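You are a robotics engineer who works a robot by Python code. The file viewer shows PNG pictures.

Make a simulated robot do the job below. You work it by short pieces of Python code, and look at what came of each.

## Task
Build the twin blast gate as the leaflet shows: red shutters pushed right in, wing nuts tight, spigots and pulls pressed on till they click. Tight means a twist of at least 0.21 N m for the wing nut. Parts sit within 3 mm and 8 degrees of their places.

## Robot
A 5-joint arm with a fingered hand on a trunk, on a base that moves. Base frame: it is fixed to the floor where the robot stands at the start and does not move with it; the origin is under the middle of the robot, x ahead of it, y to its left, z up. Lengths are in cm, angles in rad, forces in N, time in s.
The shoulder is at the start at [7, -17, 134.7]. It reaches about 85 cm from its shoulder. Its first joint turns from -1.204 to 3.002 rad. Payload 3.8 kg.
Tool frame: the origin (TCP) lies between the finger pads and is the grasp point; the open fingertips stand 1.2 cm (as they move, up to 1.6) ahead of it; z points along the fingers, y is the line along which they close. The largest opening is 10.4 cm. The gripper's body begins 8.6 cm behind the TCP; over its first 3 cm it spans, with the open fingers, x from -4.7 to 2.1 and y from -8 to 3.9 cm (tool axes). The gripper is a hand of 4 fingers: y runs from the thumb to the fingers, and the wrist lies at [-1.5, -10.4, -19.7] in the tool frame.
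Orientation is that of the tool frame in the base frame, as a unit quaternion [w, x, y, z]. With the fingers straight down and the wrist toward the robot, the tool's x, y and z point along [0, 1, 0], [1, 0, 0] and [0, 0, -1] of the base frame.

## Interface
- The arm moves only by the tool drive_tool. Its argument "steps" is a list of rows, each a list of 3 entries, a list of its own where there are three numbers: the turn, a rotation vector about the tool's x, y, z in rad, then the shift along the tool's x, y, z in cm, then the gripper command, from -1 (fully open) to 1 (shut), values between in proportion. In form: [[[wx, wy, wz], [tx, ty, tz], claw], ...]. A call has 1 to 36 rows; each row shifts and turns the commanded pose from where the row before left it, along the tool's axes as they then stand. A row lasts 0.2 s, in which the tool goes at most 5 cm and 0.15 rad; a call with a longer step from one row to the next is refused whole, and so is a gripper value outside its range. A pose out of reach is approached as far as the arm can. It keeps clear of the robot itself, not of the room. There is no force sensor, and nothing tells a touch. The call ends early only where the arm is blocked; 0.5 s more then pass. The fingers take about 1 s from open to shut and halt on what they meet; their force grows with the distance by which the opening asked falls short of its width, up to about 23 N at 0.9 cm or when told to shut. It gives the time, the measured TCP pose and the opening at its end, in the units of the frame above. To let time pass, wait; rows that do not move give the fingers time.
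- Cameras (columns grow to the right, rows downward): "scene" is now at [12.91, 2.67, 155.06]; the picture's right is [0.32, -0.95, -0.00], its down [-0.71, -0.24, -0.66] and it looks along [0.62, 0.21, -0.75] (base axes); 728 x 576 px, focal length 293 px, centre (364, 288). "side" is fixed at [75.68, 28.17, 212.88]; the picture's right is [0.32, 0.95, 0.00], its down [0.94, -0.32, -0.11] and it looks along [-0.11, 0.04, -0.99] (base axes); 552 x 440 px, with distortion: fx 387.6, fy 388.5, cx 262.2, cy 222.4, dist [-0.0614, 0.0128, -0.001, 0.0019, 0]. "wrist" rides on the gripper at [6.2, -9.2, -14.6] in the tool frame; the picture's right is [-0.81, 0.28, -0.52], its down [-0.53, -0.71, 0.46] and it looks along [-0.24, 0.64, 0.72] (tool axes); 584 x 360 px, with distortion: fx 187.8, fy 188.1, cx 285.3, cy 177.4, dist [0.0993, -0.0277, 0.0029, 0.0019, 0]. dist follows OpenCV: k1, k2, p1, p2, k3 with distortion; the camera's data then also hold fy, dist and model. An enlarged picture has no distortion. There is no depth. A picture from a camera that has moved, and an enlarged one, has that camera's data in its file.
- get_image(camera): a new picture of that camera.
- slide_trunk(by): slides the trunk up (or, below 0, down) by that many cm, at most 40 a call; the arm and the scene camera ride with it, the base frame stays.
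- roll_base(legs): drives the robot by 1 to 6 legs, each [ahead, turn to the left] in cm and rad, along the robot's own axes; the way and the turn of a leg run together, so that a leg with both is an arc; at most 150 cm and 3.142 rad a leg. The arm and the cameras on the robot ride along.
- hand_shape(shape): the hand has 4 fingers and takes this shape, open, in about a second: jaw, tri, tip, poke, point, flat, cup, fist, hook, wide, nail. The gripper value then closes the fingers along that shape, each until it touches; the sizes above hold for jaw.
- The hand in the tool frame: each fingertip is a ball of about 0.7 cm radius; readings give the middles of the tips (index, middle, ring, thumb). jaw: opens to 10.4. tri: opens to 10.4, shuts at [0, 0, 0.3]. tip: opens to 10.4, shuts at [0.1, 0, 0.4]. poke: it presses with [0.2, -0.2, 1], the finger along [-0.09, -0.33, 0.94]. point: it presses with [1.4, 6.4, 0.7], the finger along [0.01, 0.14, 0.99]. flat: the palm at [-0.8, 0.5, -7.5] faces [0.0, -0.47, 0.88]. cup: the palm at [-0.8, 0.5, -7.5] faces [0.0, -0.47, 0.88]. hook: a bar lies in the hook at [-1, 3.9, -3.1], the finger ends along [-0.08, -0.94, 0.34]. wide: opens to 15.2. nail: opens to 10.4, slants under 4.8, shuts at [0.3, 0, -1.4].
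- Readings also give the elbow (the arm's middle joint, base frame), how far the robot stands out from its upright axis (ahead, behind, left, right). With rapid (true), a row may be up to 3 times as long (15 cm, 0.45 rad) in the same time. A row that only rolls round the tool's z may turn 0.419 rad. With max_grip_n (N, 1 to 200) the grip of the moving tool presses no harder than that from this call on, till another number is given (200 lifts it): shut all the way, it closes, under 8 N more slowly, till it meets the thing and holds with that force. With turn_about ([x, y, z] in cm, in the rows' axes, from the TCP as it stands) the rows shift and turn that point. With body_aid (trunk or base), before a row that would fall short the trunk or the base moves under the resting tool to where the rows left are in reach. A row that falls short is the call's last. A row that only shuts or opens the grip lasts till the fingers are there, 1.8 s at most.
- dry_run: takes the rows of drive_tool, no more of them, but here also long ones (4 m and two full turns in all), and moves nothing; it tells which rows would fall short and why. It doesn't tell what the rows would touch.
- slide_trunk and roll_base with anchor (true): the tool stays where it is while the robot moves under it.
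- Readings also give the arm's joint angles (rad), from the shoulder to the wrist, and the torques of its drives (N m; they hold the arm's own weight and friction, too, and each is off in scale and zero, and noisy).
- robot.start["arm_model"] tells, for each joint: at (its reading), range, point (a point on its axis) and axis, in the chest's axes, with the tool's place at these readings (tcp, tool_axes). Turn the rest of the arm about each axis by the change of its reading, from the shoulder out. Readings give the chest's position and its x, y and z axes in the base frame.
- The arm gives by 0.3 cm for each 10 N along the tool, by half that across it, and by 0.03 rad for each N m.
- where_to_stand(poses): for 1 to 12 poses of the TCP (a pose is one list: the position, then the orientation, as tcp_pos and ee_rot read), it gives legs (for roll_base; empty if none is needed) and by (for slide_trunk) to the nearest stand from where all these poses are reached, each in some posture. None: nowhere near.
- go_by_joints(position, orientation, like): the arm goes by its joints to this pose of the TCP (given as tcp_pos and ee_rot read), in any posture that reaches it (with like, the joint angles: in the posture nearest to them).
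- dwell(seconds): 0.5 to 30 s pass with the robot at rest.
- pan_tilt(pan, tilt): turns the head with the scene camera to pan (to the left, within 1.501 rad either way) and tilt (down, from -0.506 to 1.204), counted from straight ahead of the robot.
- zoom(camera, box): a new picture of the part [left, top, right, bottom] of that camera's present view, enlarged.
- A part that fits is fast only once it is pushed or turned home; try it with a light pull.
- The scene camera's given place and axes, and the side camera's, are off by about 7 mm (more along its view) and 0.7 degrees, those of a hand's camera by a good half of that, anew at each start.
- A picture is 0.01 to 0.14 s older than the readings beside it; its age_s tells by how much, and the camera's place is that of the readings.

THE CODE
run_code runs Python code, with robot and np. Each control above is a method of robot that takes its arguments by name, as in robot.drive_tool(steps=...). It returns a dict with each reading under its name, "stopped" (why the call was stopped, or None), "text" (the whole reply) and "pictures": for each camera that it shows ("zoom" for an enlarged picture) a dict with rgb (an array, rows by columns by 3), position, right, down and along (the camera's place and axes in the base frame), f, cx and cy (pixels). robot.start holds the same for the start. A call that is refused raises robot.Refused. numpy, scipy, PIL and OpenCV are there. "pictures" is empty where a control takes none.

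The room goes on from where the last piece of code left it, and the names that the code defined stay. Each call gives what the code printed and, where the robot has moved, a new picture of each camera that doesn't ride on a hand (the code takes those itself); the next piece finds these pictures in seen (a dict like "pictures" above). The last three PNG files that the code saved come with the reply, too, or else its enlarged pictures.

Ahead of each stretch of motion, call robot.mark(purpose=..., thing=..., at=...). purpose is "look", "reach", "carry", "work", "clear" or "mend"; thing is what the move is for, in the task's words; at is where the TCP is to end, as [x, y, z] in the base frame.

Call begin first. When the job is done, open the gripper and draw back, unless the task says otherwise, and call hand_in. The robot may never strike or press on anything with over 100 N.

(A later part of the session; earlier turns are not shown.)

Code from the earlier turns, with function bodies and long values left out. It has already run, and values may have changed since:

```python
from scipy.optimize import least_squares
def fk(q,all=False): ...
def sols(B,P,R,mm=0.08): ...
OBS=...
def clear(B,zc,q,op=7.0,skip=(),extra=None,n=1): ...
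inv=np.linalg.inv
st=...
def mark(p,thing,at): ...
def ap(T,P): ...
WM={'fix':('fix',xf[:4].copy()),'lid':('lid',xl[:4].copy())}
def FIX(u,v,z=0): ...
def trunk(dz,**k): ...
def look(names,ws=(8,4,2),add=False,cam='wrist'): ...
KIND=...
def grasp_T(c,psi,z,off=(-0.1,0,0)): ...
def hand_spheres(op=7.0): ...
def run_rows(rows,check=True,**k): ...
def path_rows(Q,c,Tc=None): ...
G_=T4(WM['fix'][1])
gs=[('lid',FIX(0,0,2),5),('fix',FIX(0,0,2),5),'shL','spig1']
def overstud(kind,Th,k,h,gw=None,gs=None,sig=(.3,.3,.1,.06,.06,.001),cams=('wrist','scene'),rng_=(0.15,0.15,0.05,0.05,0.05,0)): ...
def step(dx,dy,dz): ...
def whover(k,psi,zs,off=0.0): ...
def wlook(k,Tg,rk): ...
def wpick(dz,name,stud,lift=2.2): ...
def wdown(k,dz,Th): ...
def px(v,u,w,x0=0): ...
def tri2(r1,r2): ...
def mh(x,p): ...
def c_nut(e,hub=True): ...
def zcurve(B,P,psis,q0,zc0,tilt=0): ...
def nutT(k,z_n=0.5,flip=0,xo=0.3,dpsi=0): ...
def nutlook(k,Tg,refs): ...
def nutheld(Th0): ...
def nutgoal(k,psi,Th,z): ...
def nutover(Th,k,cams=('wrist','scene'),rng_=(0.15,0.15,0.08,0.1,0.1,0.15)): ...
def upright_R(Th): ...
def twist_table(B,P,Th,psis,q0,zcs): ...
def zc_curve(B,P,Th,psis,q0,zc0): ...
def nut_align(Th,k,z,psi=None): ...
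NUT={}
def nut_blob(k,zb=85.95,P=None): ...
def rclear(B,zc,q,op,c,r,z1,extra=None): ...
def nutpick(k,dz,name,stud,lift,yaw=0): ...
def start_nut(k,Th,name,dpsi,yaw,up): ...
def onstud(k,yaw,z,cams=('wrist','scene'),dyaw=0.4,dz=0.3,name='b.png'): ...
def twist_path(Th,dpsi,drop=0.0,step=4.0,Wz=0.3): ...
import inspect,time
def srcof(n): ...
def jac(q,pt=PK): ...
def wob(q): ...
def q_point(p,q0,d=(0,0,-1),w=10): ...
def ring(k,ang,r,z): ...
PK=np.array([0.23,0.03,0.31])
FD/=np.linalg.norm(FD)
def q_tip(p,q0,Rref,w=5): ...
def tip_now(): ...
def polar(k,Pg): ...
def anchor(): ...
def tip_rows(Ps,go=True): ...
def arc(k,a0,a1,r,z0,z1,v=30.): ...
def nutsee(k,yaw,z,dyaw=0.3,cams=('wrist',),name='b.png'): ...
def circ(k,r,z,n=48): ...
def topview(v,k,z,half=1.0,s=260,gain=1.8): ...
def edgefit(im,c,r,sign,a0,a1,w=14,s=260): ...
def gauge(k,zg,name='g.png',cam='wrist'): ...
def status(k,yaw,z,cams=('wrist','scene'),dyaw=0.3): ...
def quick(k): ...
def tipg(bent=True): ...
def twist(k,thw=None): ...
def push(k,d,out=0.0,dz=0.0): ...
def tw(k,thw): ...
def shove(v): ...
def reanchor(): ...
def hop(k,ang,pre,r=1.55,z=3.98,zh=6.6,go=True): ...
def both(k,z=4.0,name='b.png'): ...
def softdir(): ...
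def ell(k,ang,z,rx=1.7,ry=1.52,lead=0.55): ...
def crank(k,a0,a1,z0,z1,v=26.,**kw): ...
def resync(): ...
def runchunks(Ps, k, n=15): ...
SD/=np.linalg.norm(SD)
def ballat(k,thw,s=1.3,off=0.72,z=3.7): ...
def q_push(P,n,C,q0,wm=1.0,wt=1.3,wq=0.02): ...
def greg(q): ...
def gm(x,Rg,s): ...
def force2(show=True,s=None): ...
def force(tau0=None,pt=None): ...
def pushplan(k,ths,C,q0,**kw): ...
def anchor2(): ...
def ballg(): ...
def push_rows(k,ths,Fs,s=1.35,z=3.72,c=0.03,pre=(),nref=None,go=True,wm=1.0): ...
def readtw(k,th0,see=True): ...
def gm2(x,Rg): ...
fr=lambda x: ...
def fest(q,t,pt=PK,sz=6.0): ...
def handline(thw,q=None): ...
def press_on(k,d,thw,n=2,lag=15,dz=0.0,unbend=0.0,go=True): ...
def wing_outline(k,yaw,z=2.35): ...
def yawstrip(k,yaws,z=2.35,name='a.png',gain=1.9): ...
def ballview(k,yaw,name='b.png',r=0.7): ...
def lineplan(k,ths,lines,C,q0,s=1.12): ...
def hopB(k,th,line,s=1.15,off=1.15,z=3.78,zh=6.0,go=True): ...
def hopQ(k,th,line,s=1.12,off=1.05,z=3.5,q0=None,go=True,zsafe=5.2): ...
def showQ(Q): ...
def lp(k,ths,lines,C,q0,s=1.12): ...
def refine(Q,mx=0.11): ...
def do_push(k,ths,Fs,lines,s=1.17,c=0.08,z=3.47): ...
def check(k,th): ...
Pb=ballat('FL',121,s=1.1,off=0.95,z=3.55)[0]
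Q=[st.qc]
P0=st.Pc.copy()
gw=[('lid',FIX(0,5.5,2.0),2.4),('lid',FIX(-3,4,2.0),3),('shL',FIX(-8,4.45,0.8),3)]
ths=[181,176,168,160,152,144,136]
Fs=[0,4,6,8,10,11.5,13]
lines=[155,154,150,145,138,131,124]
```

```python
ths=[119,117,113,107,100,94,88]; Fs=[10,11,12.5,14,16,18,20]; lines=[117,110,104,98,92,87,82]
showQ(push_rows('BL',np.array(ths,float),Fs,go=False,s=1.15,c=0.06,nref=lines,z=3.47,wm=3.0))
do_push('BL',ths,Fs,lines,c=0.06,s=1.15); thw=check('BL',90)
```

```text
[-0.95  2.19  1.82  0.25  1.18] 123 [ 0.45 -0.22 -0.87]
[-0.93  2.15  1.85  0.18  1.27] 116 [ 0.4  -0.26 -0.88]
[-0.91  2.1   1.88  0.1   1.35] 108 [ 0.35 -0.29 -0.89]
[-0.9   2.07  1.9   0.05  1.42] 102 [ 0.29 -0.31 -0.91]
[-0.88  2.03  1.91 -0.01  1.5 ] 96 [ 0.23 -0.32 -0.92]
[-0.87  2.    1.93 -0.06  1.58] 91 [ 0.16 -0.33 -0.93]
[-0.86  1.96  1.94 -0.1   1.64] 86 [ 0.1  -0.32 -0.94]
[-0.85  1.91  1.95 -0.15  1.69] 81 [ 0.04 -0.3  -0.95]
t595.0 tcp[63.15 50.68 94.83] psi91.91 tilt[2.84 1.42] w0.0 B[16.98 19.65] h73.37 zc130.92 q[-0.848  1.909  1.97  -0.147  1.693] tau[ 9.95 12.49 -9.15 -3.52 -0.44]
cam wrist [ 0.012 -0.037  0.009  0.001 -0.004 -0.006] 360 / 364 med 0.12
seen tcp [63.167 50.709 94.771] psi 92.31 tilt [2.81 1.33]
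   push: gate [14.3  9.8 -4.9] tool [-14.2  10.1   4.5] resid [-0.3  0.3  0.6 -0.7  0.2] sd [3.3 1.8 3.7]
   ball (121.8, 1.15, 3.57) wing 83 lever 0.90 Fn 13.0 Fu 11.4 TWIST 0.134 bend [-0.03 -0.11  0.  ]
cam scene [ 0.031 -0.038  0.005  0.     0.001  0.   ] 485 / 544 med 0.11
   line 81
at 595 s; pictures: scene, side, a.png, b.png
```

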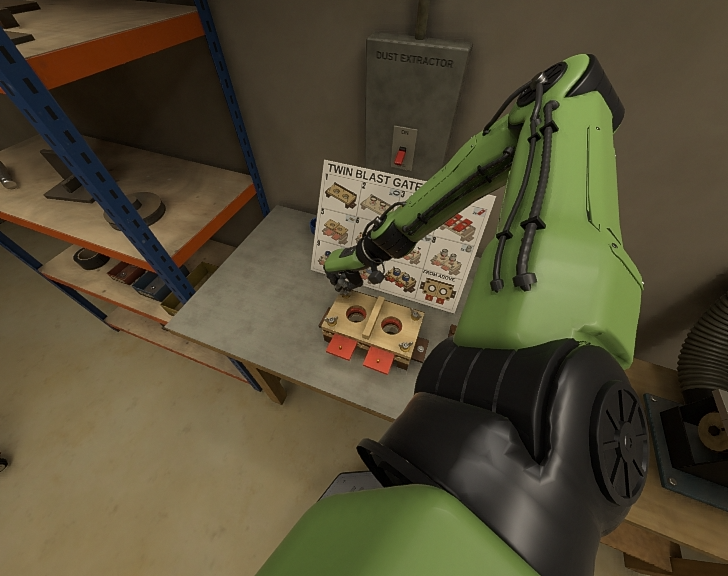

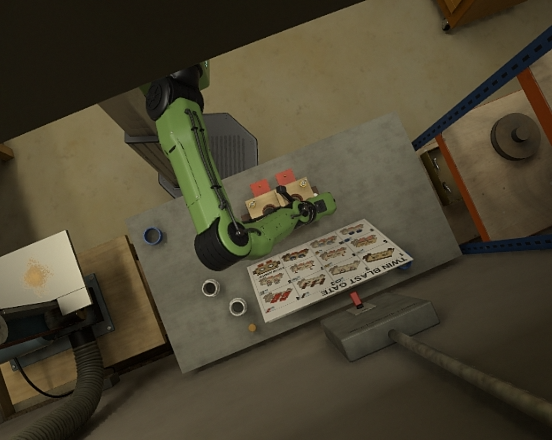

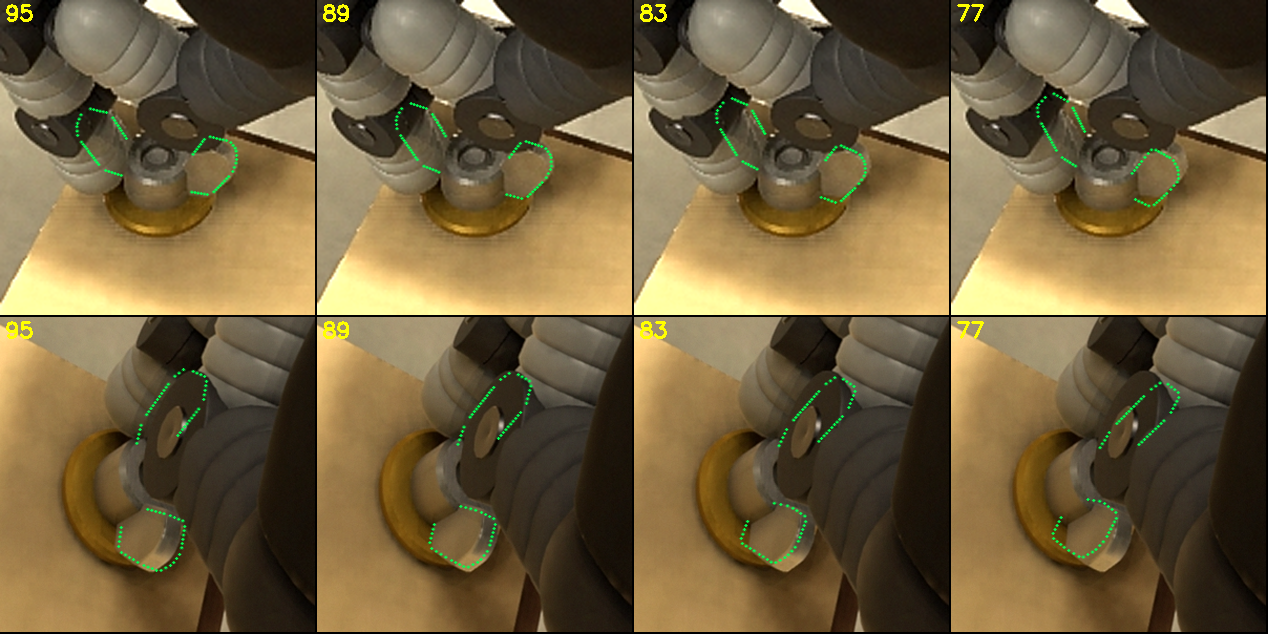

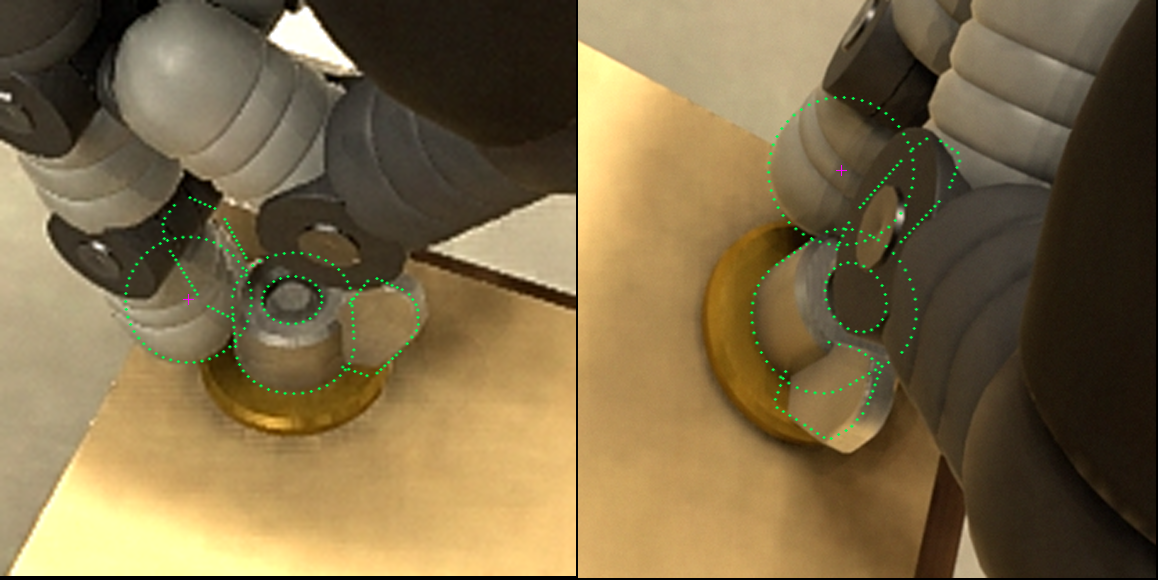

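```python
ths=[86,82,78,75,72]; Fs=[23,26,28.5,31,33]; lines=[80,78,76,74,72]
do_push('BL',ths,Fs,lines,c=0.062,s=1.13,z=3.42); thw=check('BL',80); yawstrip('BL',[86,80,74,68])
```

```text
Traceback (most recent call last):
  File "code315", line 2, in <module>
    do_push('BL',ths,Fs,lines,c=0.062,s=1.13,z=3.42); thw=check('BL',80); yawstrip('BL',[86,80,74,68])
    ~~~~~~~^^^^^^^^^^^^^^^^^^^^^^^^^^^^^^^^^^^^^^^^^
  File "code307", line 10, in do_push
    Q=refine(push_rows(k,np.array(ths,float),Fs,go=False,s=s,c=c,nref=lines,z=z,wm=3.0)); run_rows(path_rows(Q,-1)); st.qc=Q[-1]; st.Rref=fk(Q[-1])[:3,:3]; st.Pc=ap(inv(st.Ca),ap(fk(Q[-1]),PK)-st.off)
                                                                                          ~~~~~~~~^^^^^^^^^^^^^^^^^
Refused: row 2 steps farther than a row can; nothing moved
at 595 s; pictures: scene, side
```

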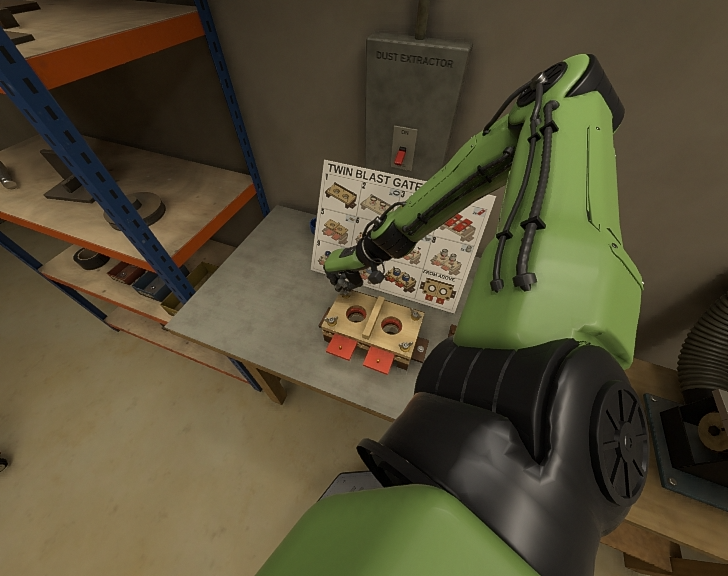

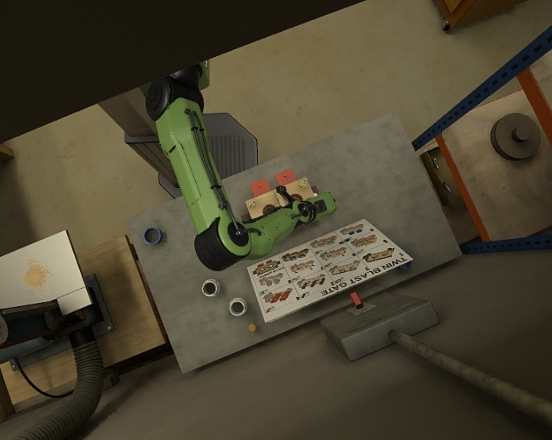

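```python
Q=push_rows('BL',np.array(ths,float),Fs,go=False,s=1.13,c=0.062,nref=lines,z=3.42,wm=3.0); showQ(Q)
def push_near(k,ths,Fs,lines,s=1.15,c=0.062,z=3.45,wq=1.5):
    """as do_push, but keeps the posture near the last one"""
    Q=[st.qc]; Cc=inv(st.Ca); offw=Cc[:3,:3]@st.off
    for th,F,ln in zip(ths,Fs,lines):
        P,n=ballat(k,th,s=s,z=z); d=ballat(k,ln)[1]; P=P+d*F*c; p=ap(st.Ca,P)+st.off; nn=st.Ca[:3,:3]@d; q0=Q[-1]
        f=lambda q:(lambda T:np.r_[(ap(T,PK)-p)*20,5*(nn@T[:3,:3]@SD),0.6*(T[:3,:3]@FD)[:2],wq*(q-q0)])(fk(q))
        Q.append(least_squares(f,q0).x)
    return Q
Q=push_near('BL',ths,Fs,lines,s=1.13,z=3.42); print(); showQ(Q); print([round(np.linalg.norm(r[0]),3) for r in path_rows(Q,-1)])
```

```text
[-0.85  1.91  1.95 -0.15  1.69] 81 [ 0.04 -0.3  -0.95]
[-0.83  1.86  1.96 -0.16  1.69] 79 [ 0.02 -0.28 -0.96]
[-0.72  1.57  1.9  -0.02  1.52] 79 [-0.07 -0.09 -0.99]
[-0.73  1.6   1.91 -0.06  1.57] 77 [-0.08 -0.11 -0.99]
[-0.74  1.62  1.9  -0.05  1.63] 76 [-0.12 -0.13 -0.98]
[-0.74  1.63  1.88 -0.03  1.69] 74 [-0.16 -0.13 -0.98]

[-0.85  1.91  1.95 -0.15  1.69] 81 [ 0.04 -0.3  -0.95]
[-0.83  1.86  1.95 -0.14  1.68] 80 [ 0.02 -0.28 -0.96]
[-0.81  1.82  1.94 -0.14  1.69] 78 [-0.02 -0.25 -0.97]
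[-0.79  1.76  1.93 -0.11  1.7 ] 76 [-0.07 -0.22 -0.97]
[-0.78  1.72  1.9  -0.06  1.75] 75 [-0.15 -0.19 -0.97]
[-0.77  1.68  1.87 -0.02  1.8 ] 73 [-0.23 -0.16 -0.96]
[np.float64(0.041), np.float64(0.053), np.float64(0.073), np.float64(0.089), np.float64(0.086)]
at 595 s; pictures: none, as the robot has not moved
```

```python
def runQ(Q):
    run_rows(path_rows(refine(Q),-1)); st.qc=Q[-1]; st.Rref=fk(Q[-1])[:3,:3]; st.Pc=ap(inv(st.Ca),ap(fk(Q[-1]),PK)-st.off)
Q=push_near('BL',[86,82,79,76],[23,26,28.5,30.5],[80,79,77.5,76],s=1.12,z=3.4); showQ(Q); runQ(Q); thw=check('BL',80); yawstrip('BL',[86,80,74,68])
```

```text
[-0.85  1.91  1.95 -0.15  1.69] 81 [ 0.04 -0.3  -0.95]
[-0.83  1.87  1.95 -0.14  1.68] 80 [ 0.02 -0.28 -0.96]
[-0.82  1.84  1.94 -0.14  1.68] 79 [ 0.01 -0.27 -0.96]
[-0.81  1.8   1.94 -0.13  1.68] 78 [-0.03 -0.24 -0.97]
[-0.79  1.75  1.92 -0.1   1.7 ] 76 [-0.07 -0.22 -0.97]
t596.2 tcp[63.54 50.68 94.77] psi85.28 tilt[8.56 6.08] w0.0 B[16.68 19.73] h73.33 zc130.91 q[-0.794  1.756  1.95  -0.108  1.698] tau[  8.01  12.64 -12.7   -4.66  -0.65]
cam wrist [-0.097  0.004  0.025  0.001 -0.003  0.001] 356 / 363 med 0.11
seen tcp [63.543 50.628 94.806] psi 85.38 tilt [8.57 5.97]
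   push: gate [20.9  2.8 -3.2] tool [-20.6   5.4   0.6] resid [-0.4 -0.6 -0.9  0.2  1.3] sd [4.1 2.1 4.3]
   ball (96.6, 1.34, 3.52) wing 64 lever 1.13 Fn 17.5 Fu 11.6 TWIST 0.215 bend [-0.11  0.29  0.13]
cam scene [-0.003 -0.044  0.02  -0.     0.    -0.   ] 476 / 543 med 0.08
   line 76
at 596 s; pictures: scene, side, b.png, a.png
```

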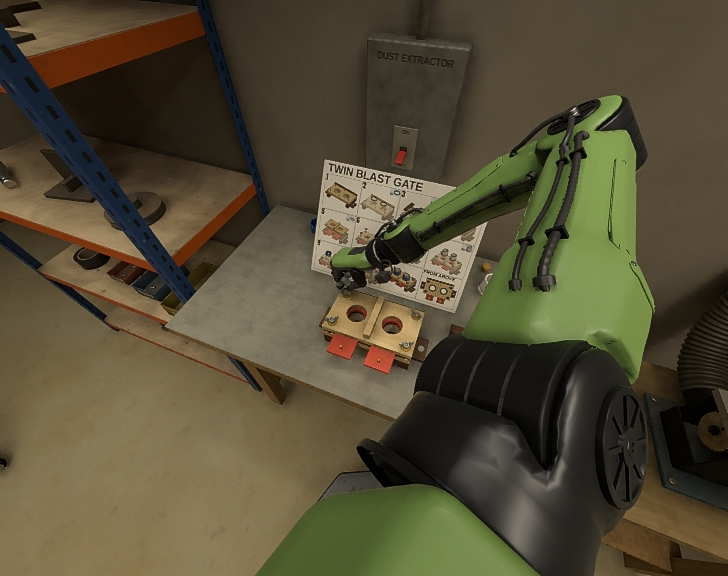

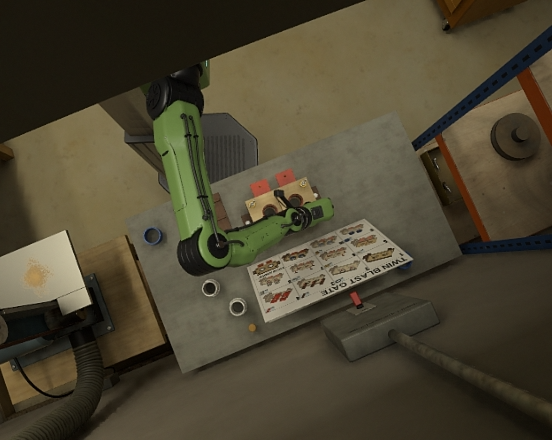

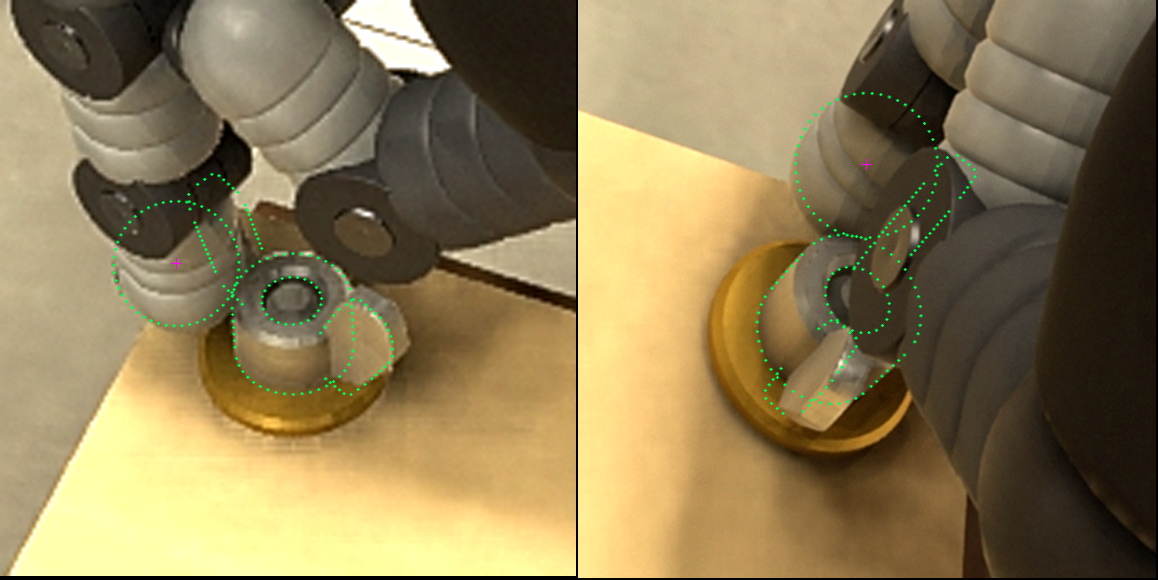

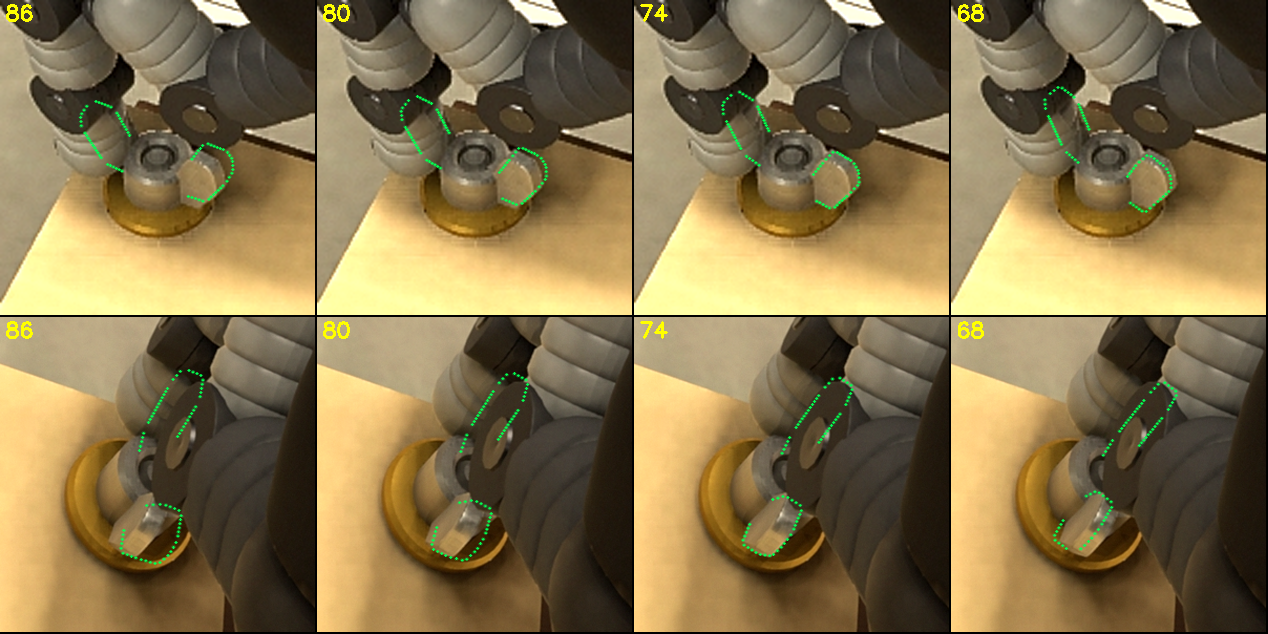

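```python
Q=push_near('BL',[75,74],[33.5,36],[73,71],s=1.1,z=3.36); showQ(Q); runQ(Q); thw=check('BL',75); yawstrip('BL',[78,74,70,66])
```

```text
[-0.79  1.75  1.92 -0.1   1.7 ] 76 [-0.07 -0.22 -0.97]
[-0.78  1.7   1.88 -0.03  1.77] 74 [-0.19 -0.18 -0.97]
[-0.77  1.67  1.85  0.01  1.83] 72 [-0.27 -0.15 -0.95]
t597.3 tcp[63.82 50.57 94.83] psi77.56 tilt[18.53  6.09] w0.0 B[16.7 19.9] h73.37 zc130.93 q[-0.77   1.674  1.887  0.003  1.833] tau[  3.7   12.95 -14.32  -5.26  -0.63]
cam wrist [ 0.061 -0.027 -0.031  0.001 -0.003 -0.   ] 331 / 342 med 0.13
seen tcp [63.701 50.523 94.93 ] psi 77.58 tilt [18.48  6.12]
   push: gate [23.  -1.5 -6.6] tool [-23.6   4.2  -0.7] resid [-3.3  1.  -1.4 -0.5  4.7] sd [2.9 1.6 3. ]
   ball (94.6, 1.24, 3.73) wing 59 lever 1.01 Fn 20.5 Fu 10.5 TWIST 0.223 bend [-0.02  0.27  0.11]
cam scene [ 0.046 -0.04  -0.014  0.     0.     0.001] 485 / 551 med 0.09
   line 72
at 597 s; pictures: scene, side, b.png, a.png
```

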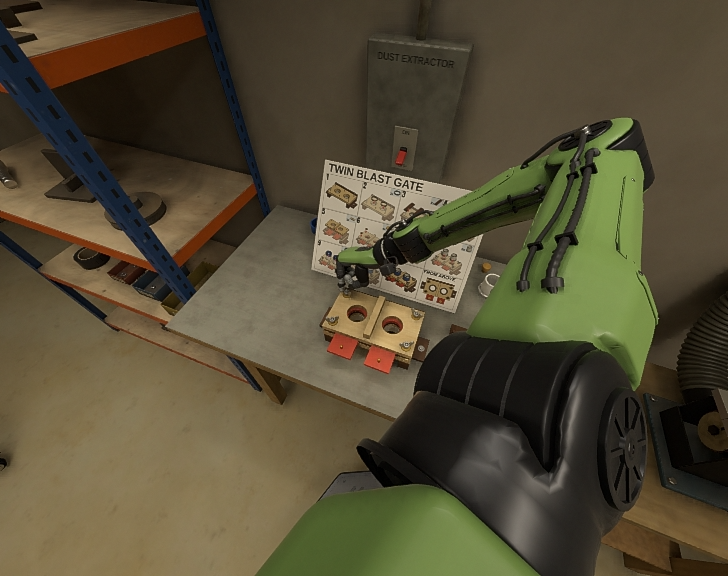

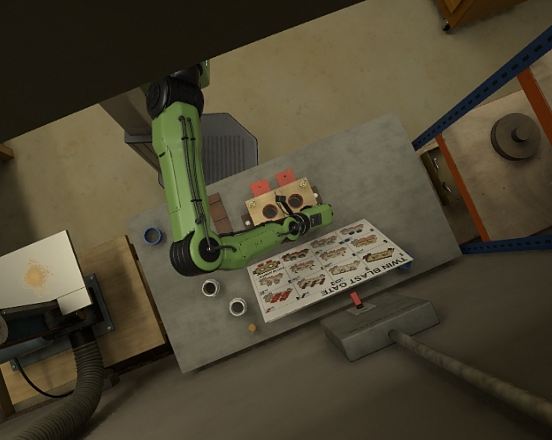

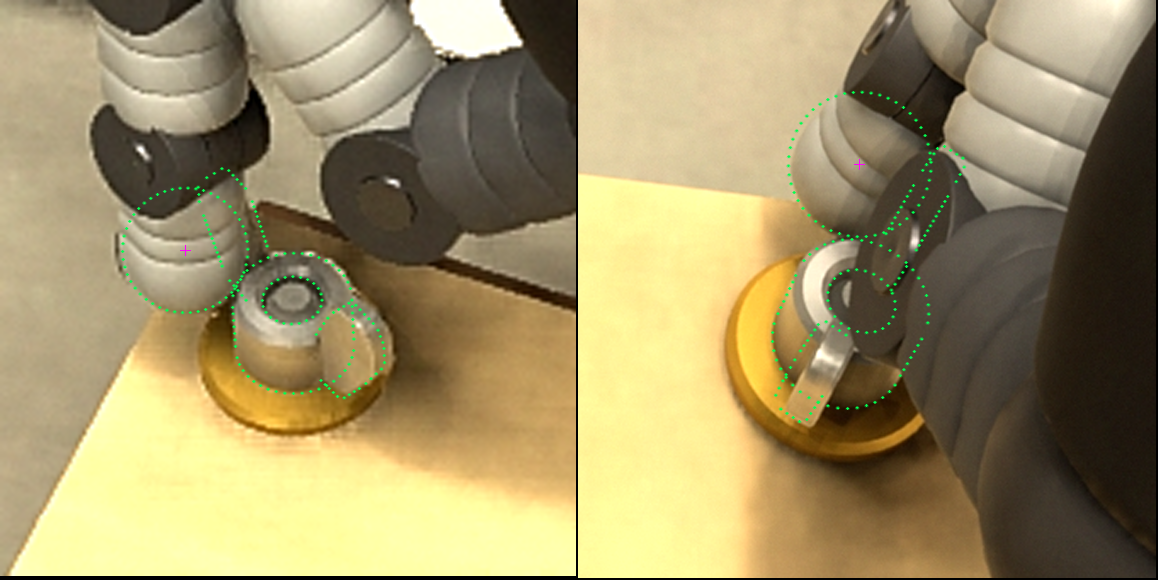

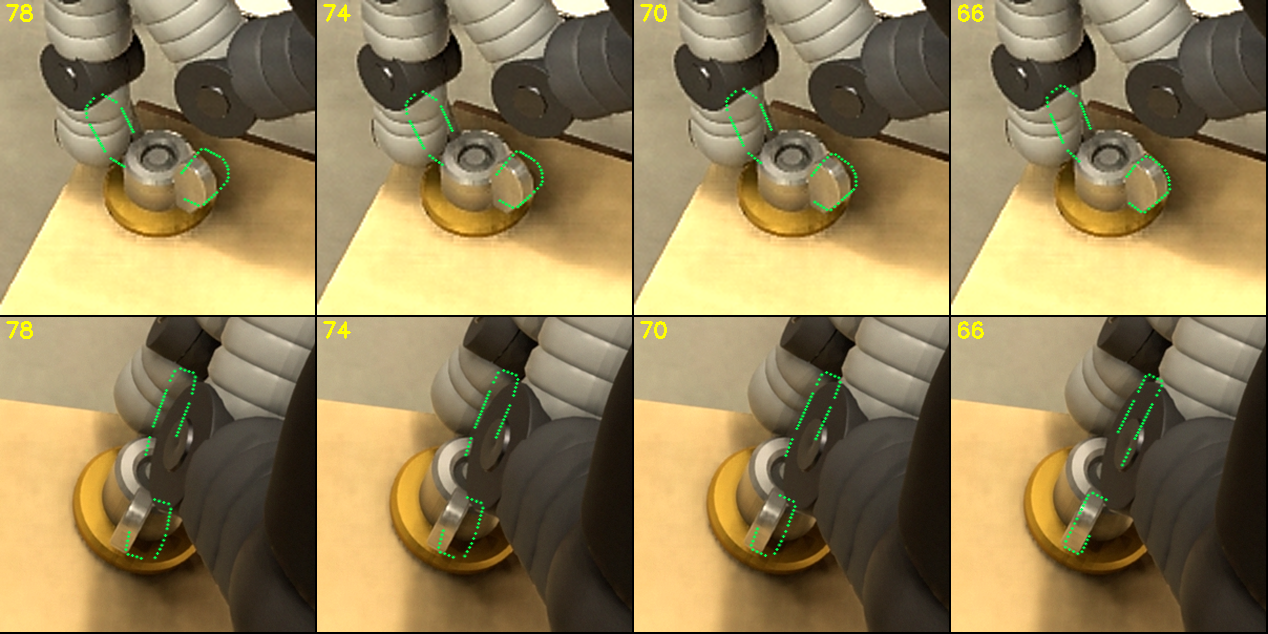

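```python
Q=[st.qc]; d=ballat('BL',66)[1]
for t in (0.2,0.4):
    p=ap(st.Ca,st.Pc+d*t+np.array([0,0,-0.3*t]))+st.off; Q.append(least_squares(lambda q:np.r_[(ap(fk(q),PK)-p)*20,q-Q[-1]],Q[-1]).x)
showQ(Q); runQ(Q); thw=check('BL',62); yawstrip('BL',[66,62,58,54])
```

```text
[-0.77  1.67  1.85  0.01  1.83] 72 [-0.27 -0.15 -0.95]
[-0.77  1.67  1.85  0.02  1.83] 72 [-0.27 -0.15 -0.95]
[-0.77  1.67  1.84  0.02  1.83] 72 [-0.27 -0.15 -0.95]
t598.0 tcp[63.88 50.57 94.76] psi77.45 tilt[18.54  6.07] w0.0 B[16.57 19.97] h73.36 zc131.13 q[-0.771  1.672  1.876  0.014  1.833] tau[  3.31  11.82 -16.78  -5.67  -0.77]
cam wrist [-0.05  -0.004  0.     0.    -0.002 -0.001] 337 / 341 med 0.12
seen tcp [63.879 50.637 94.937] psi 77.55 tilt [18.57  6.04]
   push: gate [ 26.9 -10.7  -0.6] tool [-27.3  -2.8  -9.2] resid [-3.1 -0.7 -2.4 -0.1  5.8] sd [2.8 1.6 2.9]
   ball (88.8, 1.19, 3.78) wing 52 lever 0.95 Fn 27.7 Fu 8.3 TWIST 0.275 bend [0.01 0.11 0.06]
cam scene [ 0.009 -0.047 -0.006 -0.     0.     0.   ] 488 / 553 med 0.08
   line 72
at 598 s; pictures: scene, side, b.png, a.png
```

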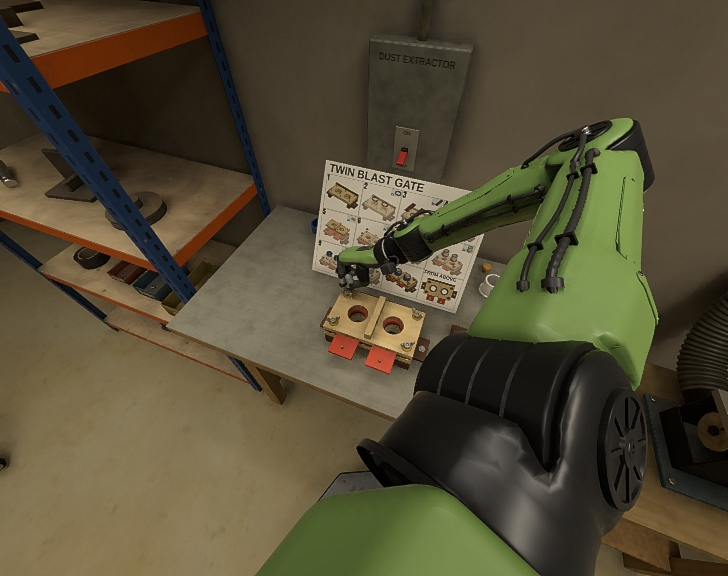

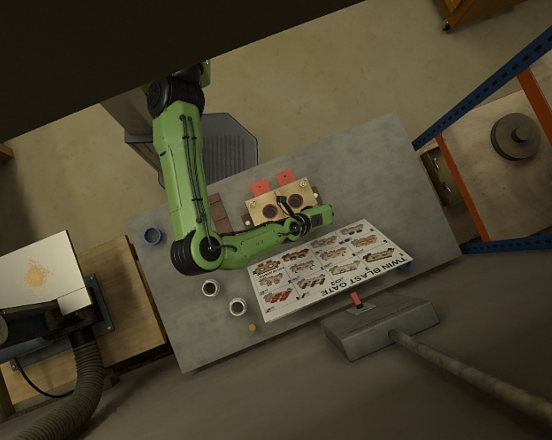

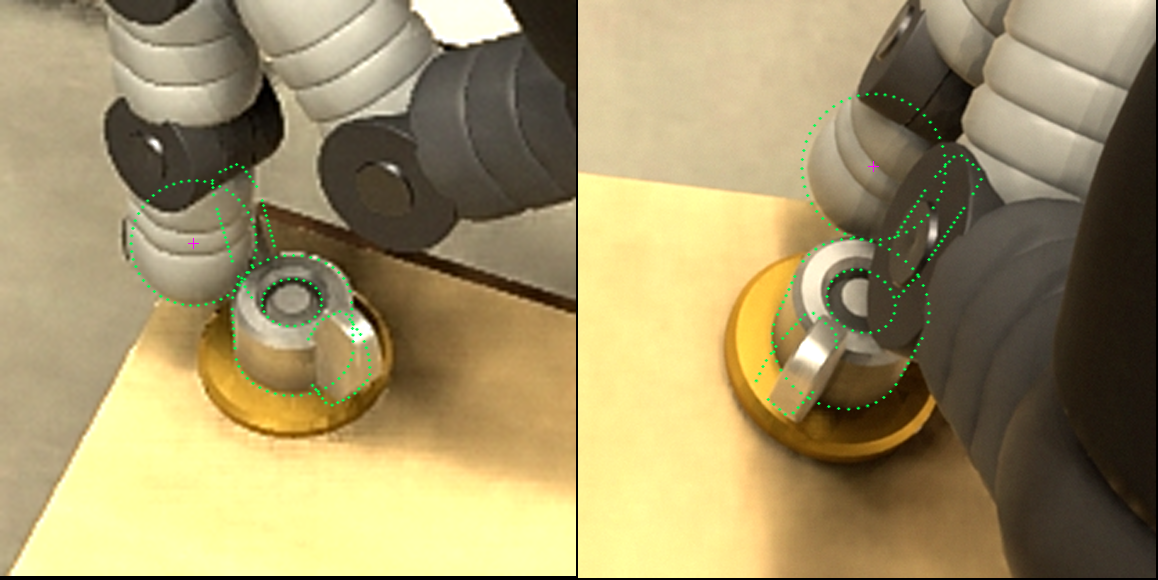

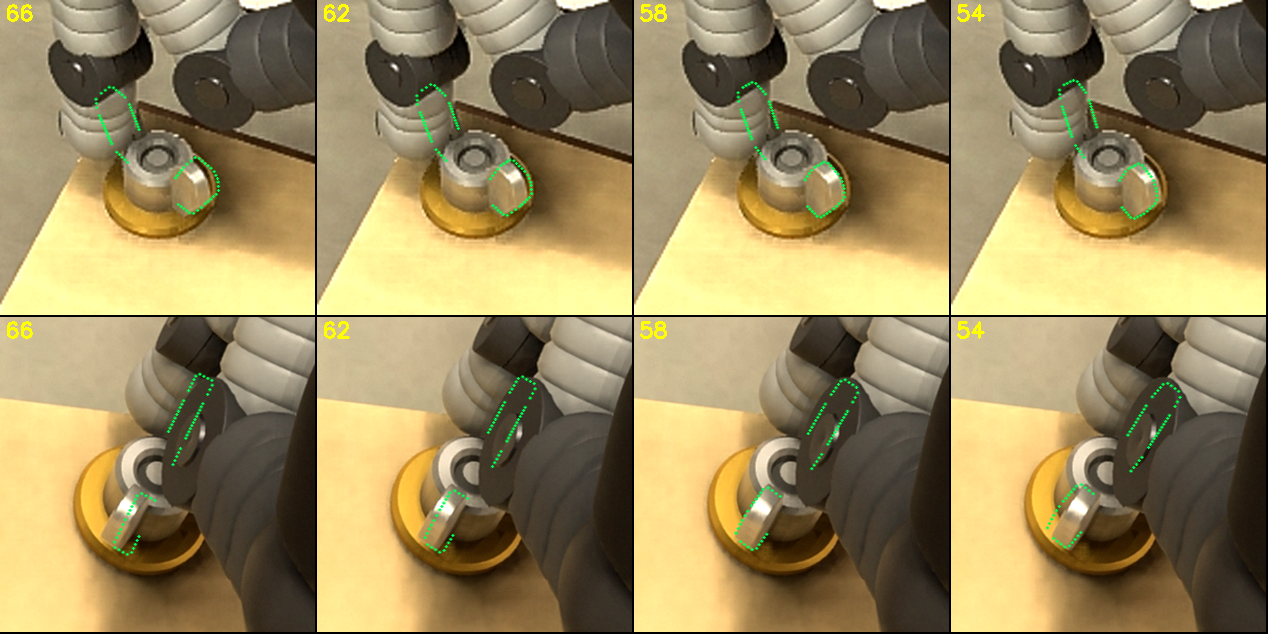

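```python
mark('clear','back left wing nut',ballat('BL',58,s=1.1,off=1.0,z=9)[0])
Pb=ballat('BL',58,s=1.1,off=0.95,z=3.65)[0]; Q=[st.qc]; P0=st.Pc.copy()
for t in (0.3,0.6,0.85,1.0):
    p=ap(st.Ca,P0+(Pb-P0)*t)+st.off; Q.append(least_squares(lambda q:np.r_[(ap(fk(q),PK)-p)*5,q-Q[-1]],Q[-1]).x)
runQ(Q); force(); trunk(8)
look(gw); look(gs,cam='scene'); NUT['BL']=onstud('BL',58,2.33,dyaw=0.15,dz=0.05,name='c.png'); print(NUT)
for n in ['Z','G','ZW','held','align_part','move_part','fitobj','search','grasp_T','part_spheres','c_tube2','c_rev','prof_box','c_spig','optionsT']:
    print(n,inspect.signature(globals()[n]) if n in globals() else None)
print(KIND.keys()); print(WM)
```

```text
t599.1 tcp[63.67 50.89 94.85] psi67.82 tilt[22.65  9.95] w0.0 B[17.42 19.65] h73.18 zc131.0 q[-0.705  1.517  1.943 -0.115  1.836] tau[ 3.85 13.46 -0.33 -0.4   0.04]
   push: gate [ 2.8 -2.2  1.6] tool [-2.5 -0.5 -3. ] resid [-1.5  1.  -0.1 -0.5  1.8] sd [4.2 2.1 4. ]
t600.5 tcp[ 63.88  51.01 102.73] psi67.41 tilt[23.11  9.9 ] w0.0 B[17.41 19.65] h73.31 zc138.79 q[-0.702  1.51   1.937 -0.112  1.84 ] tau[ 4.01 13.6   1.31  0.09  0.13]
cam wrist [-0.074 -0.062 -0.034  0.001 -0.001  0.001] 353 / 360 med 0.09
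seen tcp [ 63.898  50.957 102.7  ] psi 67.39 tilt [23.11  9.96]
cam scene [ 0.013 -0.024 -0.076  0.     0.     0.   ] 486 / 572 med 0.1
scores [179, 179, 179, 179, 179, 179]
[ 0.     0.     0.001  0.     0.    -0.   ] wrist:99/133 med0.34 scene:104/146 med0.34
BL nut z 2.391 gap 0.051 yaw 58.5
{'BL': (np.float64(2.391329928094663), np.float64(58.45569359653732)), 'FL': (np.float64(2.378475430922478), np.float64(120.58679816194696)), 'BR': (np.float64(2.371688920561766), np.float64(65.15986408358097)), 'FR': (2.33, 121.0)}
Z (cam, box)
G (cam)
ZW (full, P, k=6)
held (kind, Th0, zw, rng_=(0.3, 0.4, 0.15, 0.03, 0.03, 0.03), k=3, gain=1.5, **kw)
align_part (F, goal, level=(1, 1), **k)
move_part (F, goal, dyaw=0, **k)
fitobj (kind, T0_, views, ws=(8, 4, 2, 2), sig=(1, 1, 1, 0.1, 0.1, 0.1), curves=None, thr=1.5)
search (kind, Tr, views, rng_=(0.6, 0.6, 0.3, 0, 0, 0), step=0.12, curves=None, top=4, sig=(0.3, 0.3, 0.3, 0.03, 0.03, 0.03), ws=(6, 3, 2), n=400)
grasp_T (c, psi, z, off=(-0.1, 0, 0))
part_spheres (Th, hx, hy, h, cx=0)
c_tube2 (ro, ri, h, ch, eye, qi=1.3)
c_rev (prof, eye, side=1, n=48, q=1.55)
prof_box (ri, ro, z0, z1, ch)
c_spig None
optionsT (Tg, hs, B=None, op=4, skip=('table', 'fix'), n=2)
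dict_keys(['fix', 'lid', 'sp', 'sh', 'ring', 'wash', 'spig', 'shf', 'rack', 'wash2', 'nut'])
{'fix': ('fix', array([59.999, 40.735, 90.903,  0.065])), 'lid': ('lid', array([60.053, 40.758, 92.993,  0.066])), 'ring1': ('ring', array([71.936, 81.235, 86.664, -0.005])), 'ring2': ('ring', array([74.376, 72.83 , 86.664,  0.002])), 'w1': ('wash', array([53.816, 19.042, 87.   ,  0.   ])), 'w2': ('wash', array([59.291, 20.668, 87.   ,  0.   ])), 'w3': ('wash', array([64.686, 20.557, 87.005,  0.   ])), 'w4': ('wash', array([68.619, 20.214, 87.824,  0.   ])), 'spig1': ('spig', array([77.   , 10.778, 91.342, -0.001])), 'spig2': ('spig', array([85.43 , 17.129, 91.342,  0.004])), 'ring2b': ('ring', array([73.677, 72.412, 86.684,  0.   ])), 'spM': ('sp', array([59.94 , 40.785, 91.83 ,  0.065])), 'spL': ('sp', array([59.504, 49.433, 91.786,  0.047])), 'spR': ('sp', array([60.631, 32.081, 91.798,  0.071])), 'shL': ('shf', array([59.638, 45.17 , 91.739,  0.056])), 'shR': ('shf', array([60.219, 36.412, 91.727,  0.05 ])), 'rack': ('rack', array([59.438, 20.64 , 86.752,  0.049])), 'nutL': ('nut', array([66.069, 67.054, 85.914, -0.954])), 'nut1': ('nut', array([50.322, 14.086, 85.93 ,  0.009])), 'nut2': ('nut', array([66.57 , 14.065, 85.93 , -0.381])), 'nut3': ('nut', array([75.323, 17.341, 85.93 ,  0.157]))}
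at 601 s; pictures: scene, side, c.png
```

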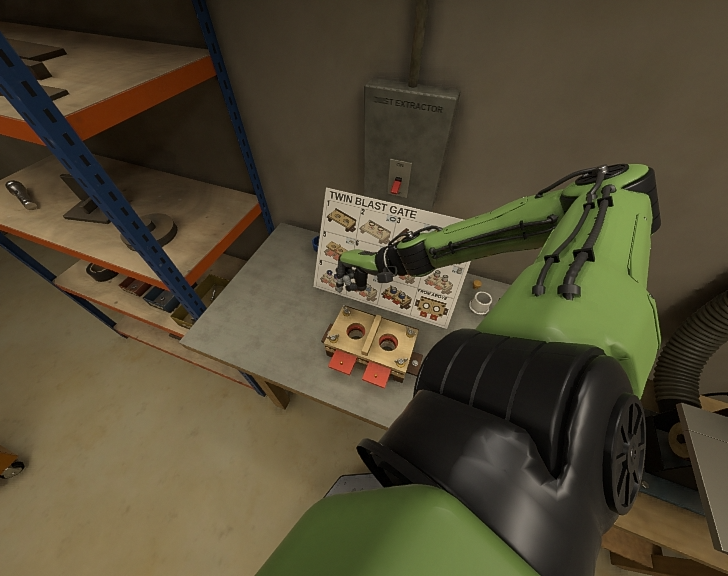

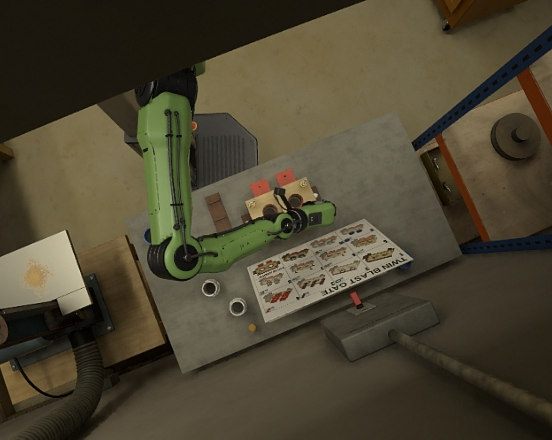

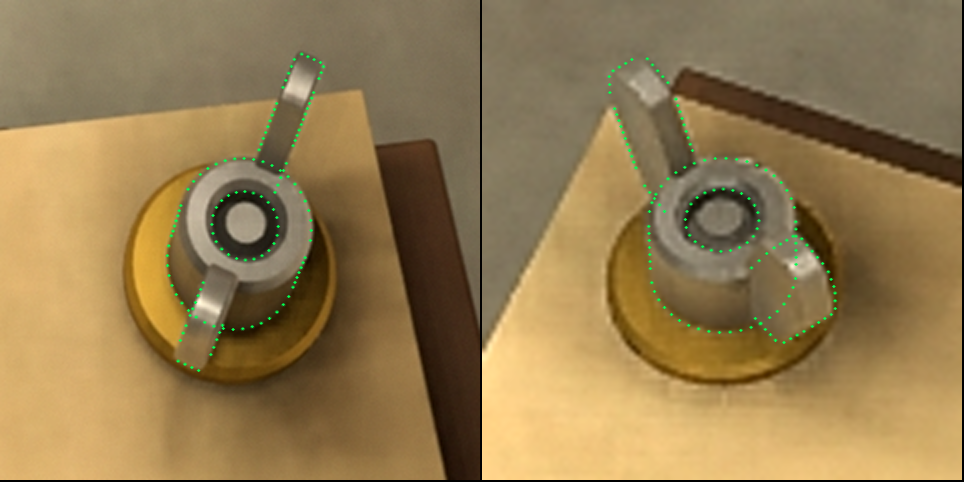

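```python
_hs=hand_spheres
def survey(P,z,hs,B=None,op=7,shape='tri',skip=(),psis=range(-60,200,10),zr=(112,146.5)):
    B=st.B if B is None else B; keep=st.r['shape']; st.r['shape']=shape; out={}
    for h in hs:
        Bh=np.r_[B[:2],np.radians(h)]; o=[]
        for psi in psis:
            T=grasp_T(P,np.radians(psi),z,off=(0,0,0))
            for zc,q,br in sols(Bh,T[:3,3],T[:3,:3],0.12):
                if zr[0]<zc<zr[1]:
                    c=clear(Bh,zc,q,op,('legR','legL','table','fix')+tuple(skip)); o.append((psi,zc,q,c))
        out[h]=o
        if o: print(' h',h,' '.join(f"{p}:{z_:.0f}/{q[1]:.1f}"+(f"!{c[1]}{c[0]:.0f}" if c[0]<1.5 else '') for p,z_,q,c in o))
    st.r['shape']=keep; return out
print(grasp_T([0,0],0.5,90,off=(0,0,0)).round(2))
t0=time.time()
print('spig1'); survey([77.0,10.78],90.4,(0,10,20,30,40,50),skip=('spig1',))
print('spig2'); survey([85.43,17.13],90.4,(0,10,20,30,40,50),skip=('spig2',))
print('holeR'); survey(FIX(0,-4.35,0)[:2],96.7,(30,40,50,60,70))
print('holeL'); survey(FIX(0,4.35,0)[:2],96.7,(30,40,50,60,70));
print(time.time()-t0)
```

```text
[[-0.48  0.88  0.    0.  ]
 [ 0.88  0.48  0.    0.  ]
 [ 0.    0.   -1.   90.  ]
 [ 0.    0.    0.    1.  ]]
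spig1
 h 0 10:141/-0.1!spig21
 h 20 -10:123/0.3
 h 30 -20:132/0.5 -10:141/0.5 20:127/2.2!spig21 30:126/2.1!spig21 40:125/2.1!spig21 50:124/2.1!spig21 60:123/2.1 70:122/2.1 80:120/2.1 90:118/2.2 100:116/2.2 110:114/2.3
 h 40 -50:133/0.6 -40:136/0.6 -30:139/0.6 -20:143/0.6 20:132/1.9!spig21 30:132/1.8!spig21 40:132/1.7!spig21 50:132/1.7!spig21 60:132/1.7 70:131/1.8 80:130/1.8 90:129/1.9 100:128/1.9 110:126/2.0
 h 50 20:138/1.4!spig21 30:139/1.4!spig21 40:139/1.4!spig21 50:139/1.4!spig21 60:138/1.4
spig2
 h 0 20:122/-0.2
 h 30 -10:127/0.4 40:115/2.4
 h 40 -30:128/0.6 -20:136/0.6 30:126/2.2 40:125/2.1 50:123/2.1 60:121/2.1 70:119/2.1 80:117/2.1 90:113/2.1
 h 50 -60:136/0.7!leaf-2 -50:139/0.7!leaf-2 -40:142/0.6!leaf0 -30:144/0.6 30:132/1.8 40:131/1.8 50:131/1.8 60:130/1.8 70:128/1.8 80:127/1.8 90:125/1.9 100:123/1.9 110:120/2.0 120:118/2.0 130:116/2.1!wall1
holeR
 h 30 50:135/-0.2!handle0
 h 50 80:125/2.3!handle0 90:125/2.2!handle0 100:125/2.2!handle0 110:124/2.3!handle0 120:122/2.3!handle0 130:119/2.4!handle0 140:113/2.4!handle0
 h 60 30:139/0.5!handle1 70:133/1.9!handle0 80:134/1.8!handle0 90:135/1.8!handle0 100:135/1.9!handle0 110:135/1.9!handle0 120:135/2.0!handle0 130:134/2.1!handle0 140:134/2.1!handle0 150:133/2.2!nutBR1 160:133/2.3!nutBR1
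 h 70 20:139/0.8!handle1 30:141/0.8!handle1 50:138/1.4!handle0 60:140/1.3!handle0 70:141/1.3!handle0 80:142/1.4!handle0 90:142/1.5!handle0
holeL
 h 60 40:136/0.3!nutBL0 70:126/2.4!nutBL0 80:125/2.3!handle1 90:125/2.3!handle1 100:124/2.3!handle1 110:123/2.3!nutFL1 120:122/2.3!nutFL0 130:119/2.3!nutFL0 140:114/2.4!nutFL0
 h 70 30:137/0.5!nutBL0 60:133/2.1!nutBL0 70:133/2.0!nutBL0 80:134/1.9!handle1 90:134/1.9!handle1 100:135/1.9!handle1 110:135/1.9!nutFL1 120:134/2.0!nutFL0 130:134/2.0!nutFL0 140:133/2.1!nutFL0 150:132/2.1!nutFL0 160:132/2.2!nutFL0 170:132/2.3!nutFL1
0.8961899280548096
at 601 s; pictures: none, as the robot has not moved
```

```python
hs=(52,55,58,61); ps=range(40,170,10)
print('spig1'); survey([77.0,10.78],90.7,hs,skip=('spig1',),psis=ps)
print('spig2'); survey([85.43,17.13],90.7,hs,skip=('spig2',),psis=ps)
print('holeR'); survey(FIX(0,-4.35,0)[:2],97.0,hs,psis=ps,op=6)
print('holeL'); survey(FIX(0,4.35,0)[:2],97.0,hs,psis=ps,op=6)
print('col1'); survey([55.0,-2.3],88.3,(0,10,20,30,40),skip=('col1',))
print('col2'); survey([88.7,72.4],88.3,(50,60,70,80,90,100),skip=('col2',),zr=(95,146))
print('pull1'); survey([61,14.5],88.0,(20,30,40,50),skip=('pull1',),op=4,shape='tip')
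print('pull2'); survey([93.1,19.3],88.0,(10,20,30,40,50,60),skip=('pull2',),op=4,shape='tip',zr=(100,146));
print({k:(o[0].round(1),o[1].round(1)) for k,o in OBS.items() if k in('wall','leaf','col1','col2','pull1','pull2','switch','post','shelf','table','sander')}); print(OBS.keys())
```

```text
spig1
 h 52 40:141/1.3!spig21 50:140/1.3!spig21 60:140/1.4 70:139/1.4
 h 55 40:143/1.2!spig21 50:142/1.3!spig21 60:141/1.3 70:140/1.4 80:139/1.4
 h 58 50:144/1.2!spig21 60:143/1.2 70:142/1.3 80:140/1.4
 h 61 70:143/1.2 80:141/1.3
spig2
 h 52 40:133/1.7 50:132/1.7 60:131/1.7 70:130/1.7 80:129/1.8 90:127/1.8 100:125/1.9 110:122/1.9 120:120/2.0
 h 55 70:132/1.6 80:130/1.7 90:129/1.7 100:127/1.8 110:125/1.8
 h 58 100:128/1.7 110:126/1.8
 h 61 40:138/1.4 50:138/1.4 60:137/1.5
holeR
 h 52 80:128/2.2!handle1 90:128/2.2!handle1 100:128/2.2!handle1 110:127/2.2!handle1 120:126/2.2!handle1 130:125/2.3!handle1 140:123/2.4!handle1 150:120/2.4!nutBR1
 h 55 80:130/2.1!handle1 90:131/2.0!handle1 100:131/2.1!handle1 110:131/2.1!handle1 120:130/2.1!handle1 130:129/2.2!handle1 140:128/2.3!handle1 150:127/2.3!nutBR1 160:126/2.4!nutBR1
 h 58 70:132/2.0!handle1 80:133/1.9!handle1 90:134/1.9!handle1 100:134/1.9!handle1 110:134/2.0!handle1 120:133/2.0!handle1 130:133/2.1!handle1 140:132/2.2!handle1 150:131/2.3!nutBR1 160:131/2.3!nutBR1
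 h 61 70:134/1.8!handle1 80:135/1.8!handle1 90:136/1.8!handle1 100:136/1.8!handle1 110:136/1.9!handle1 120:136/2.0!handle1 130:135/2.0!handle1 140:135/2.1!handle1 150:134/2.2!nutBR1
holeL
 h 58 40:132/0.2!nutBL1 80:123/2.4!handle1 90:122/2.4!handle1 100:121/2.4!handle1 110:119/2.4!nutFL1 120:116/2.4!nutFL1
 h 61 40:138/0.3!nutBL1 70:127/2.4!nutBL1 80:127/2.3!handle1 90:126/2.2!handle1 100:126/2.2!handle1 110:125/2.2!nutFL1 120:124/2.3!nutFL1 130:122/2.3!nutFL1 140:119/2.4!nutFL1 150:114/2.4!nutFL1
col1
 h 0 -10:141/0.2 40:119/2.2 50:119/2.2 60:119/2.2 70:118/2.2 80:117/2.3 90:115/2.4 100:112/2.4
 h 10 -10:138/0.4 30:127/1.7 40:128/1.7 50:128/1.8 60:128/1.8 70:128/1.9 80:128/2.0 90:127/2.1
 h 20 10:135/1.1 20:135/1.2 30:135/1.3 40:135/1.4
 h 30 30:144/0.9 40:142/1.0
 h 40 -60:138/0.8 -50:135/0.9
col2
 h 80 30:107/0.7!leaf-3
 h 100 0:110/1.1!wall0 0:119/1.0!wall0
pull1
 h 20 10:128/0.2 70:114/2.3!rib31 80:113/2.3!rib31
 h 30 10:135/0.4 60:125/1.9!rib31 70:125/1.9!rib31 80:125/1.9!rib31 90:125/2.0!rib31 100:125/2.1 110:124/2.1 120:123/2.2 130:123/2.3 140:123/2.4
 h 40 10:133/0.7 20:142/0.5 40:131/1.4 50:132/1.4!rib31 60:132/1.5!rib31
 h 50 40:143/0.8 50:141/1.0!rib31 60:139/1.1!rib31
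pull2
 h 30 0:139/0.3!leaf-2
 h 40 -20:127/0.6!leaf-2 -10:139/0.5!leaf-3 30:119/2.3!wall1 40:115/2.3!wall1 50:110/2.3!wall0
 h 50 -50:123/0.7!leaf-4 -40:132/0.7!leaf-3 -30:138/0.6!leaf-2 -20:143/0.6!leaf-2 40:122/2.0!wall1 50:120/2.0!wall0 60:118/2.0!wall0 70:115/2.0!wall0 80:111/2.0!wall1
 h 60 -60:140/0.7!leaf-5 -50:142/0.7!leaf-4 40:128/1.7!wall1 60:125/1.7!wall0 70:123/1.7!wall0 80:120/1.7!wall1 90:116/1.8!wall-1 100:110/1.9!wall-2
{'table': (array([69.8, 41.4, 83.5]), array([27. , 50. ,  2.1])), 'leaf': (array([80.6, 45.2, 99.4]), array([15.1, 21. ,  0.3])), 'wall': (array([106.8,  43.8, 120. ]), array([ 10, 200, 130])), 'switch': (array([ 91,  48, 114]), array([2.5, 1.5, 2.5])), 'shelf': (array([ 68, 145, 100]), array([ 24,  49, 110])), 'sander': (array([ 72, -48,  48]), array([26, 33, 48])), 'col1': (array([54.8, -2.3, 87.4]), array([2.8, 2.8, 1.4])), 'col2': (array([88.5, 72.4, 87.4]), array([2.8, 2.8, 1.4])), 'pull1': (array([60.8, 14.5, 87.2]), array([1.2, 1.2, 1.2])), 'pull2': (array([92.9, 19.3, 87.2]), array([1.2, 1.2, 1.2]))}
dict_keys(['table', 'leaf', 'wall', 'box', 'switch', 'shelf', 'sander', 'belt', 'legR', 'legL', 'fix', 'stud0', 'stud1', 'stud2', 'stud3', 'rail', 'spig1', 'spig2', 'col1', 'col2', 'pull1', 'pull2', 'hose', 'handle', 'shL', 'pinL', 'shR', 'pinR', 'rib1', 'rib2', 'rib3', 'rib4', 'nutBL', 'nutFL', 'nutBR', 'nutFR'])
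at 601 s; pictures: none, as the robot has not moved
```

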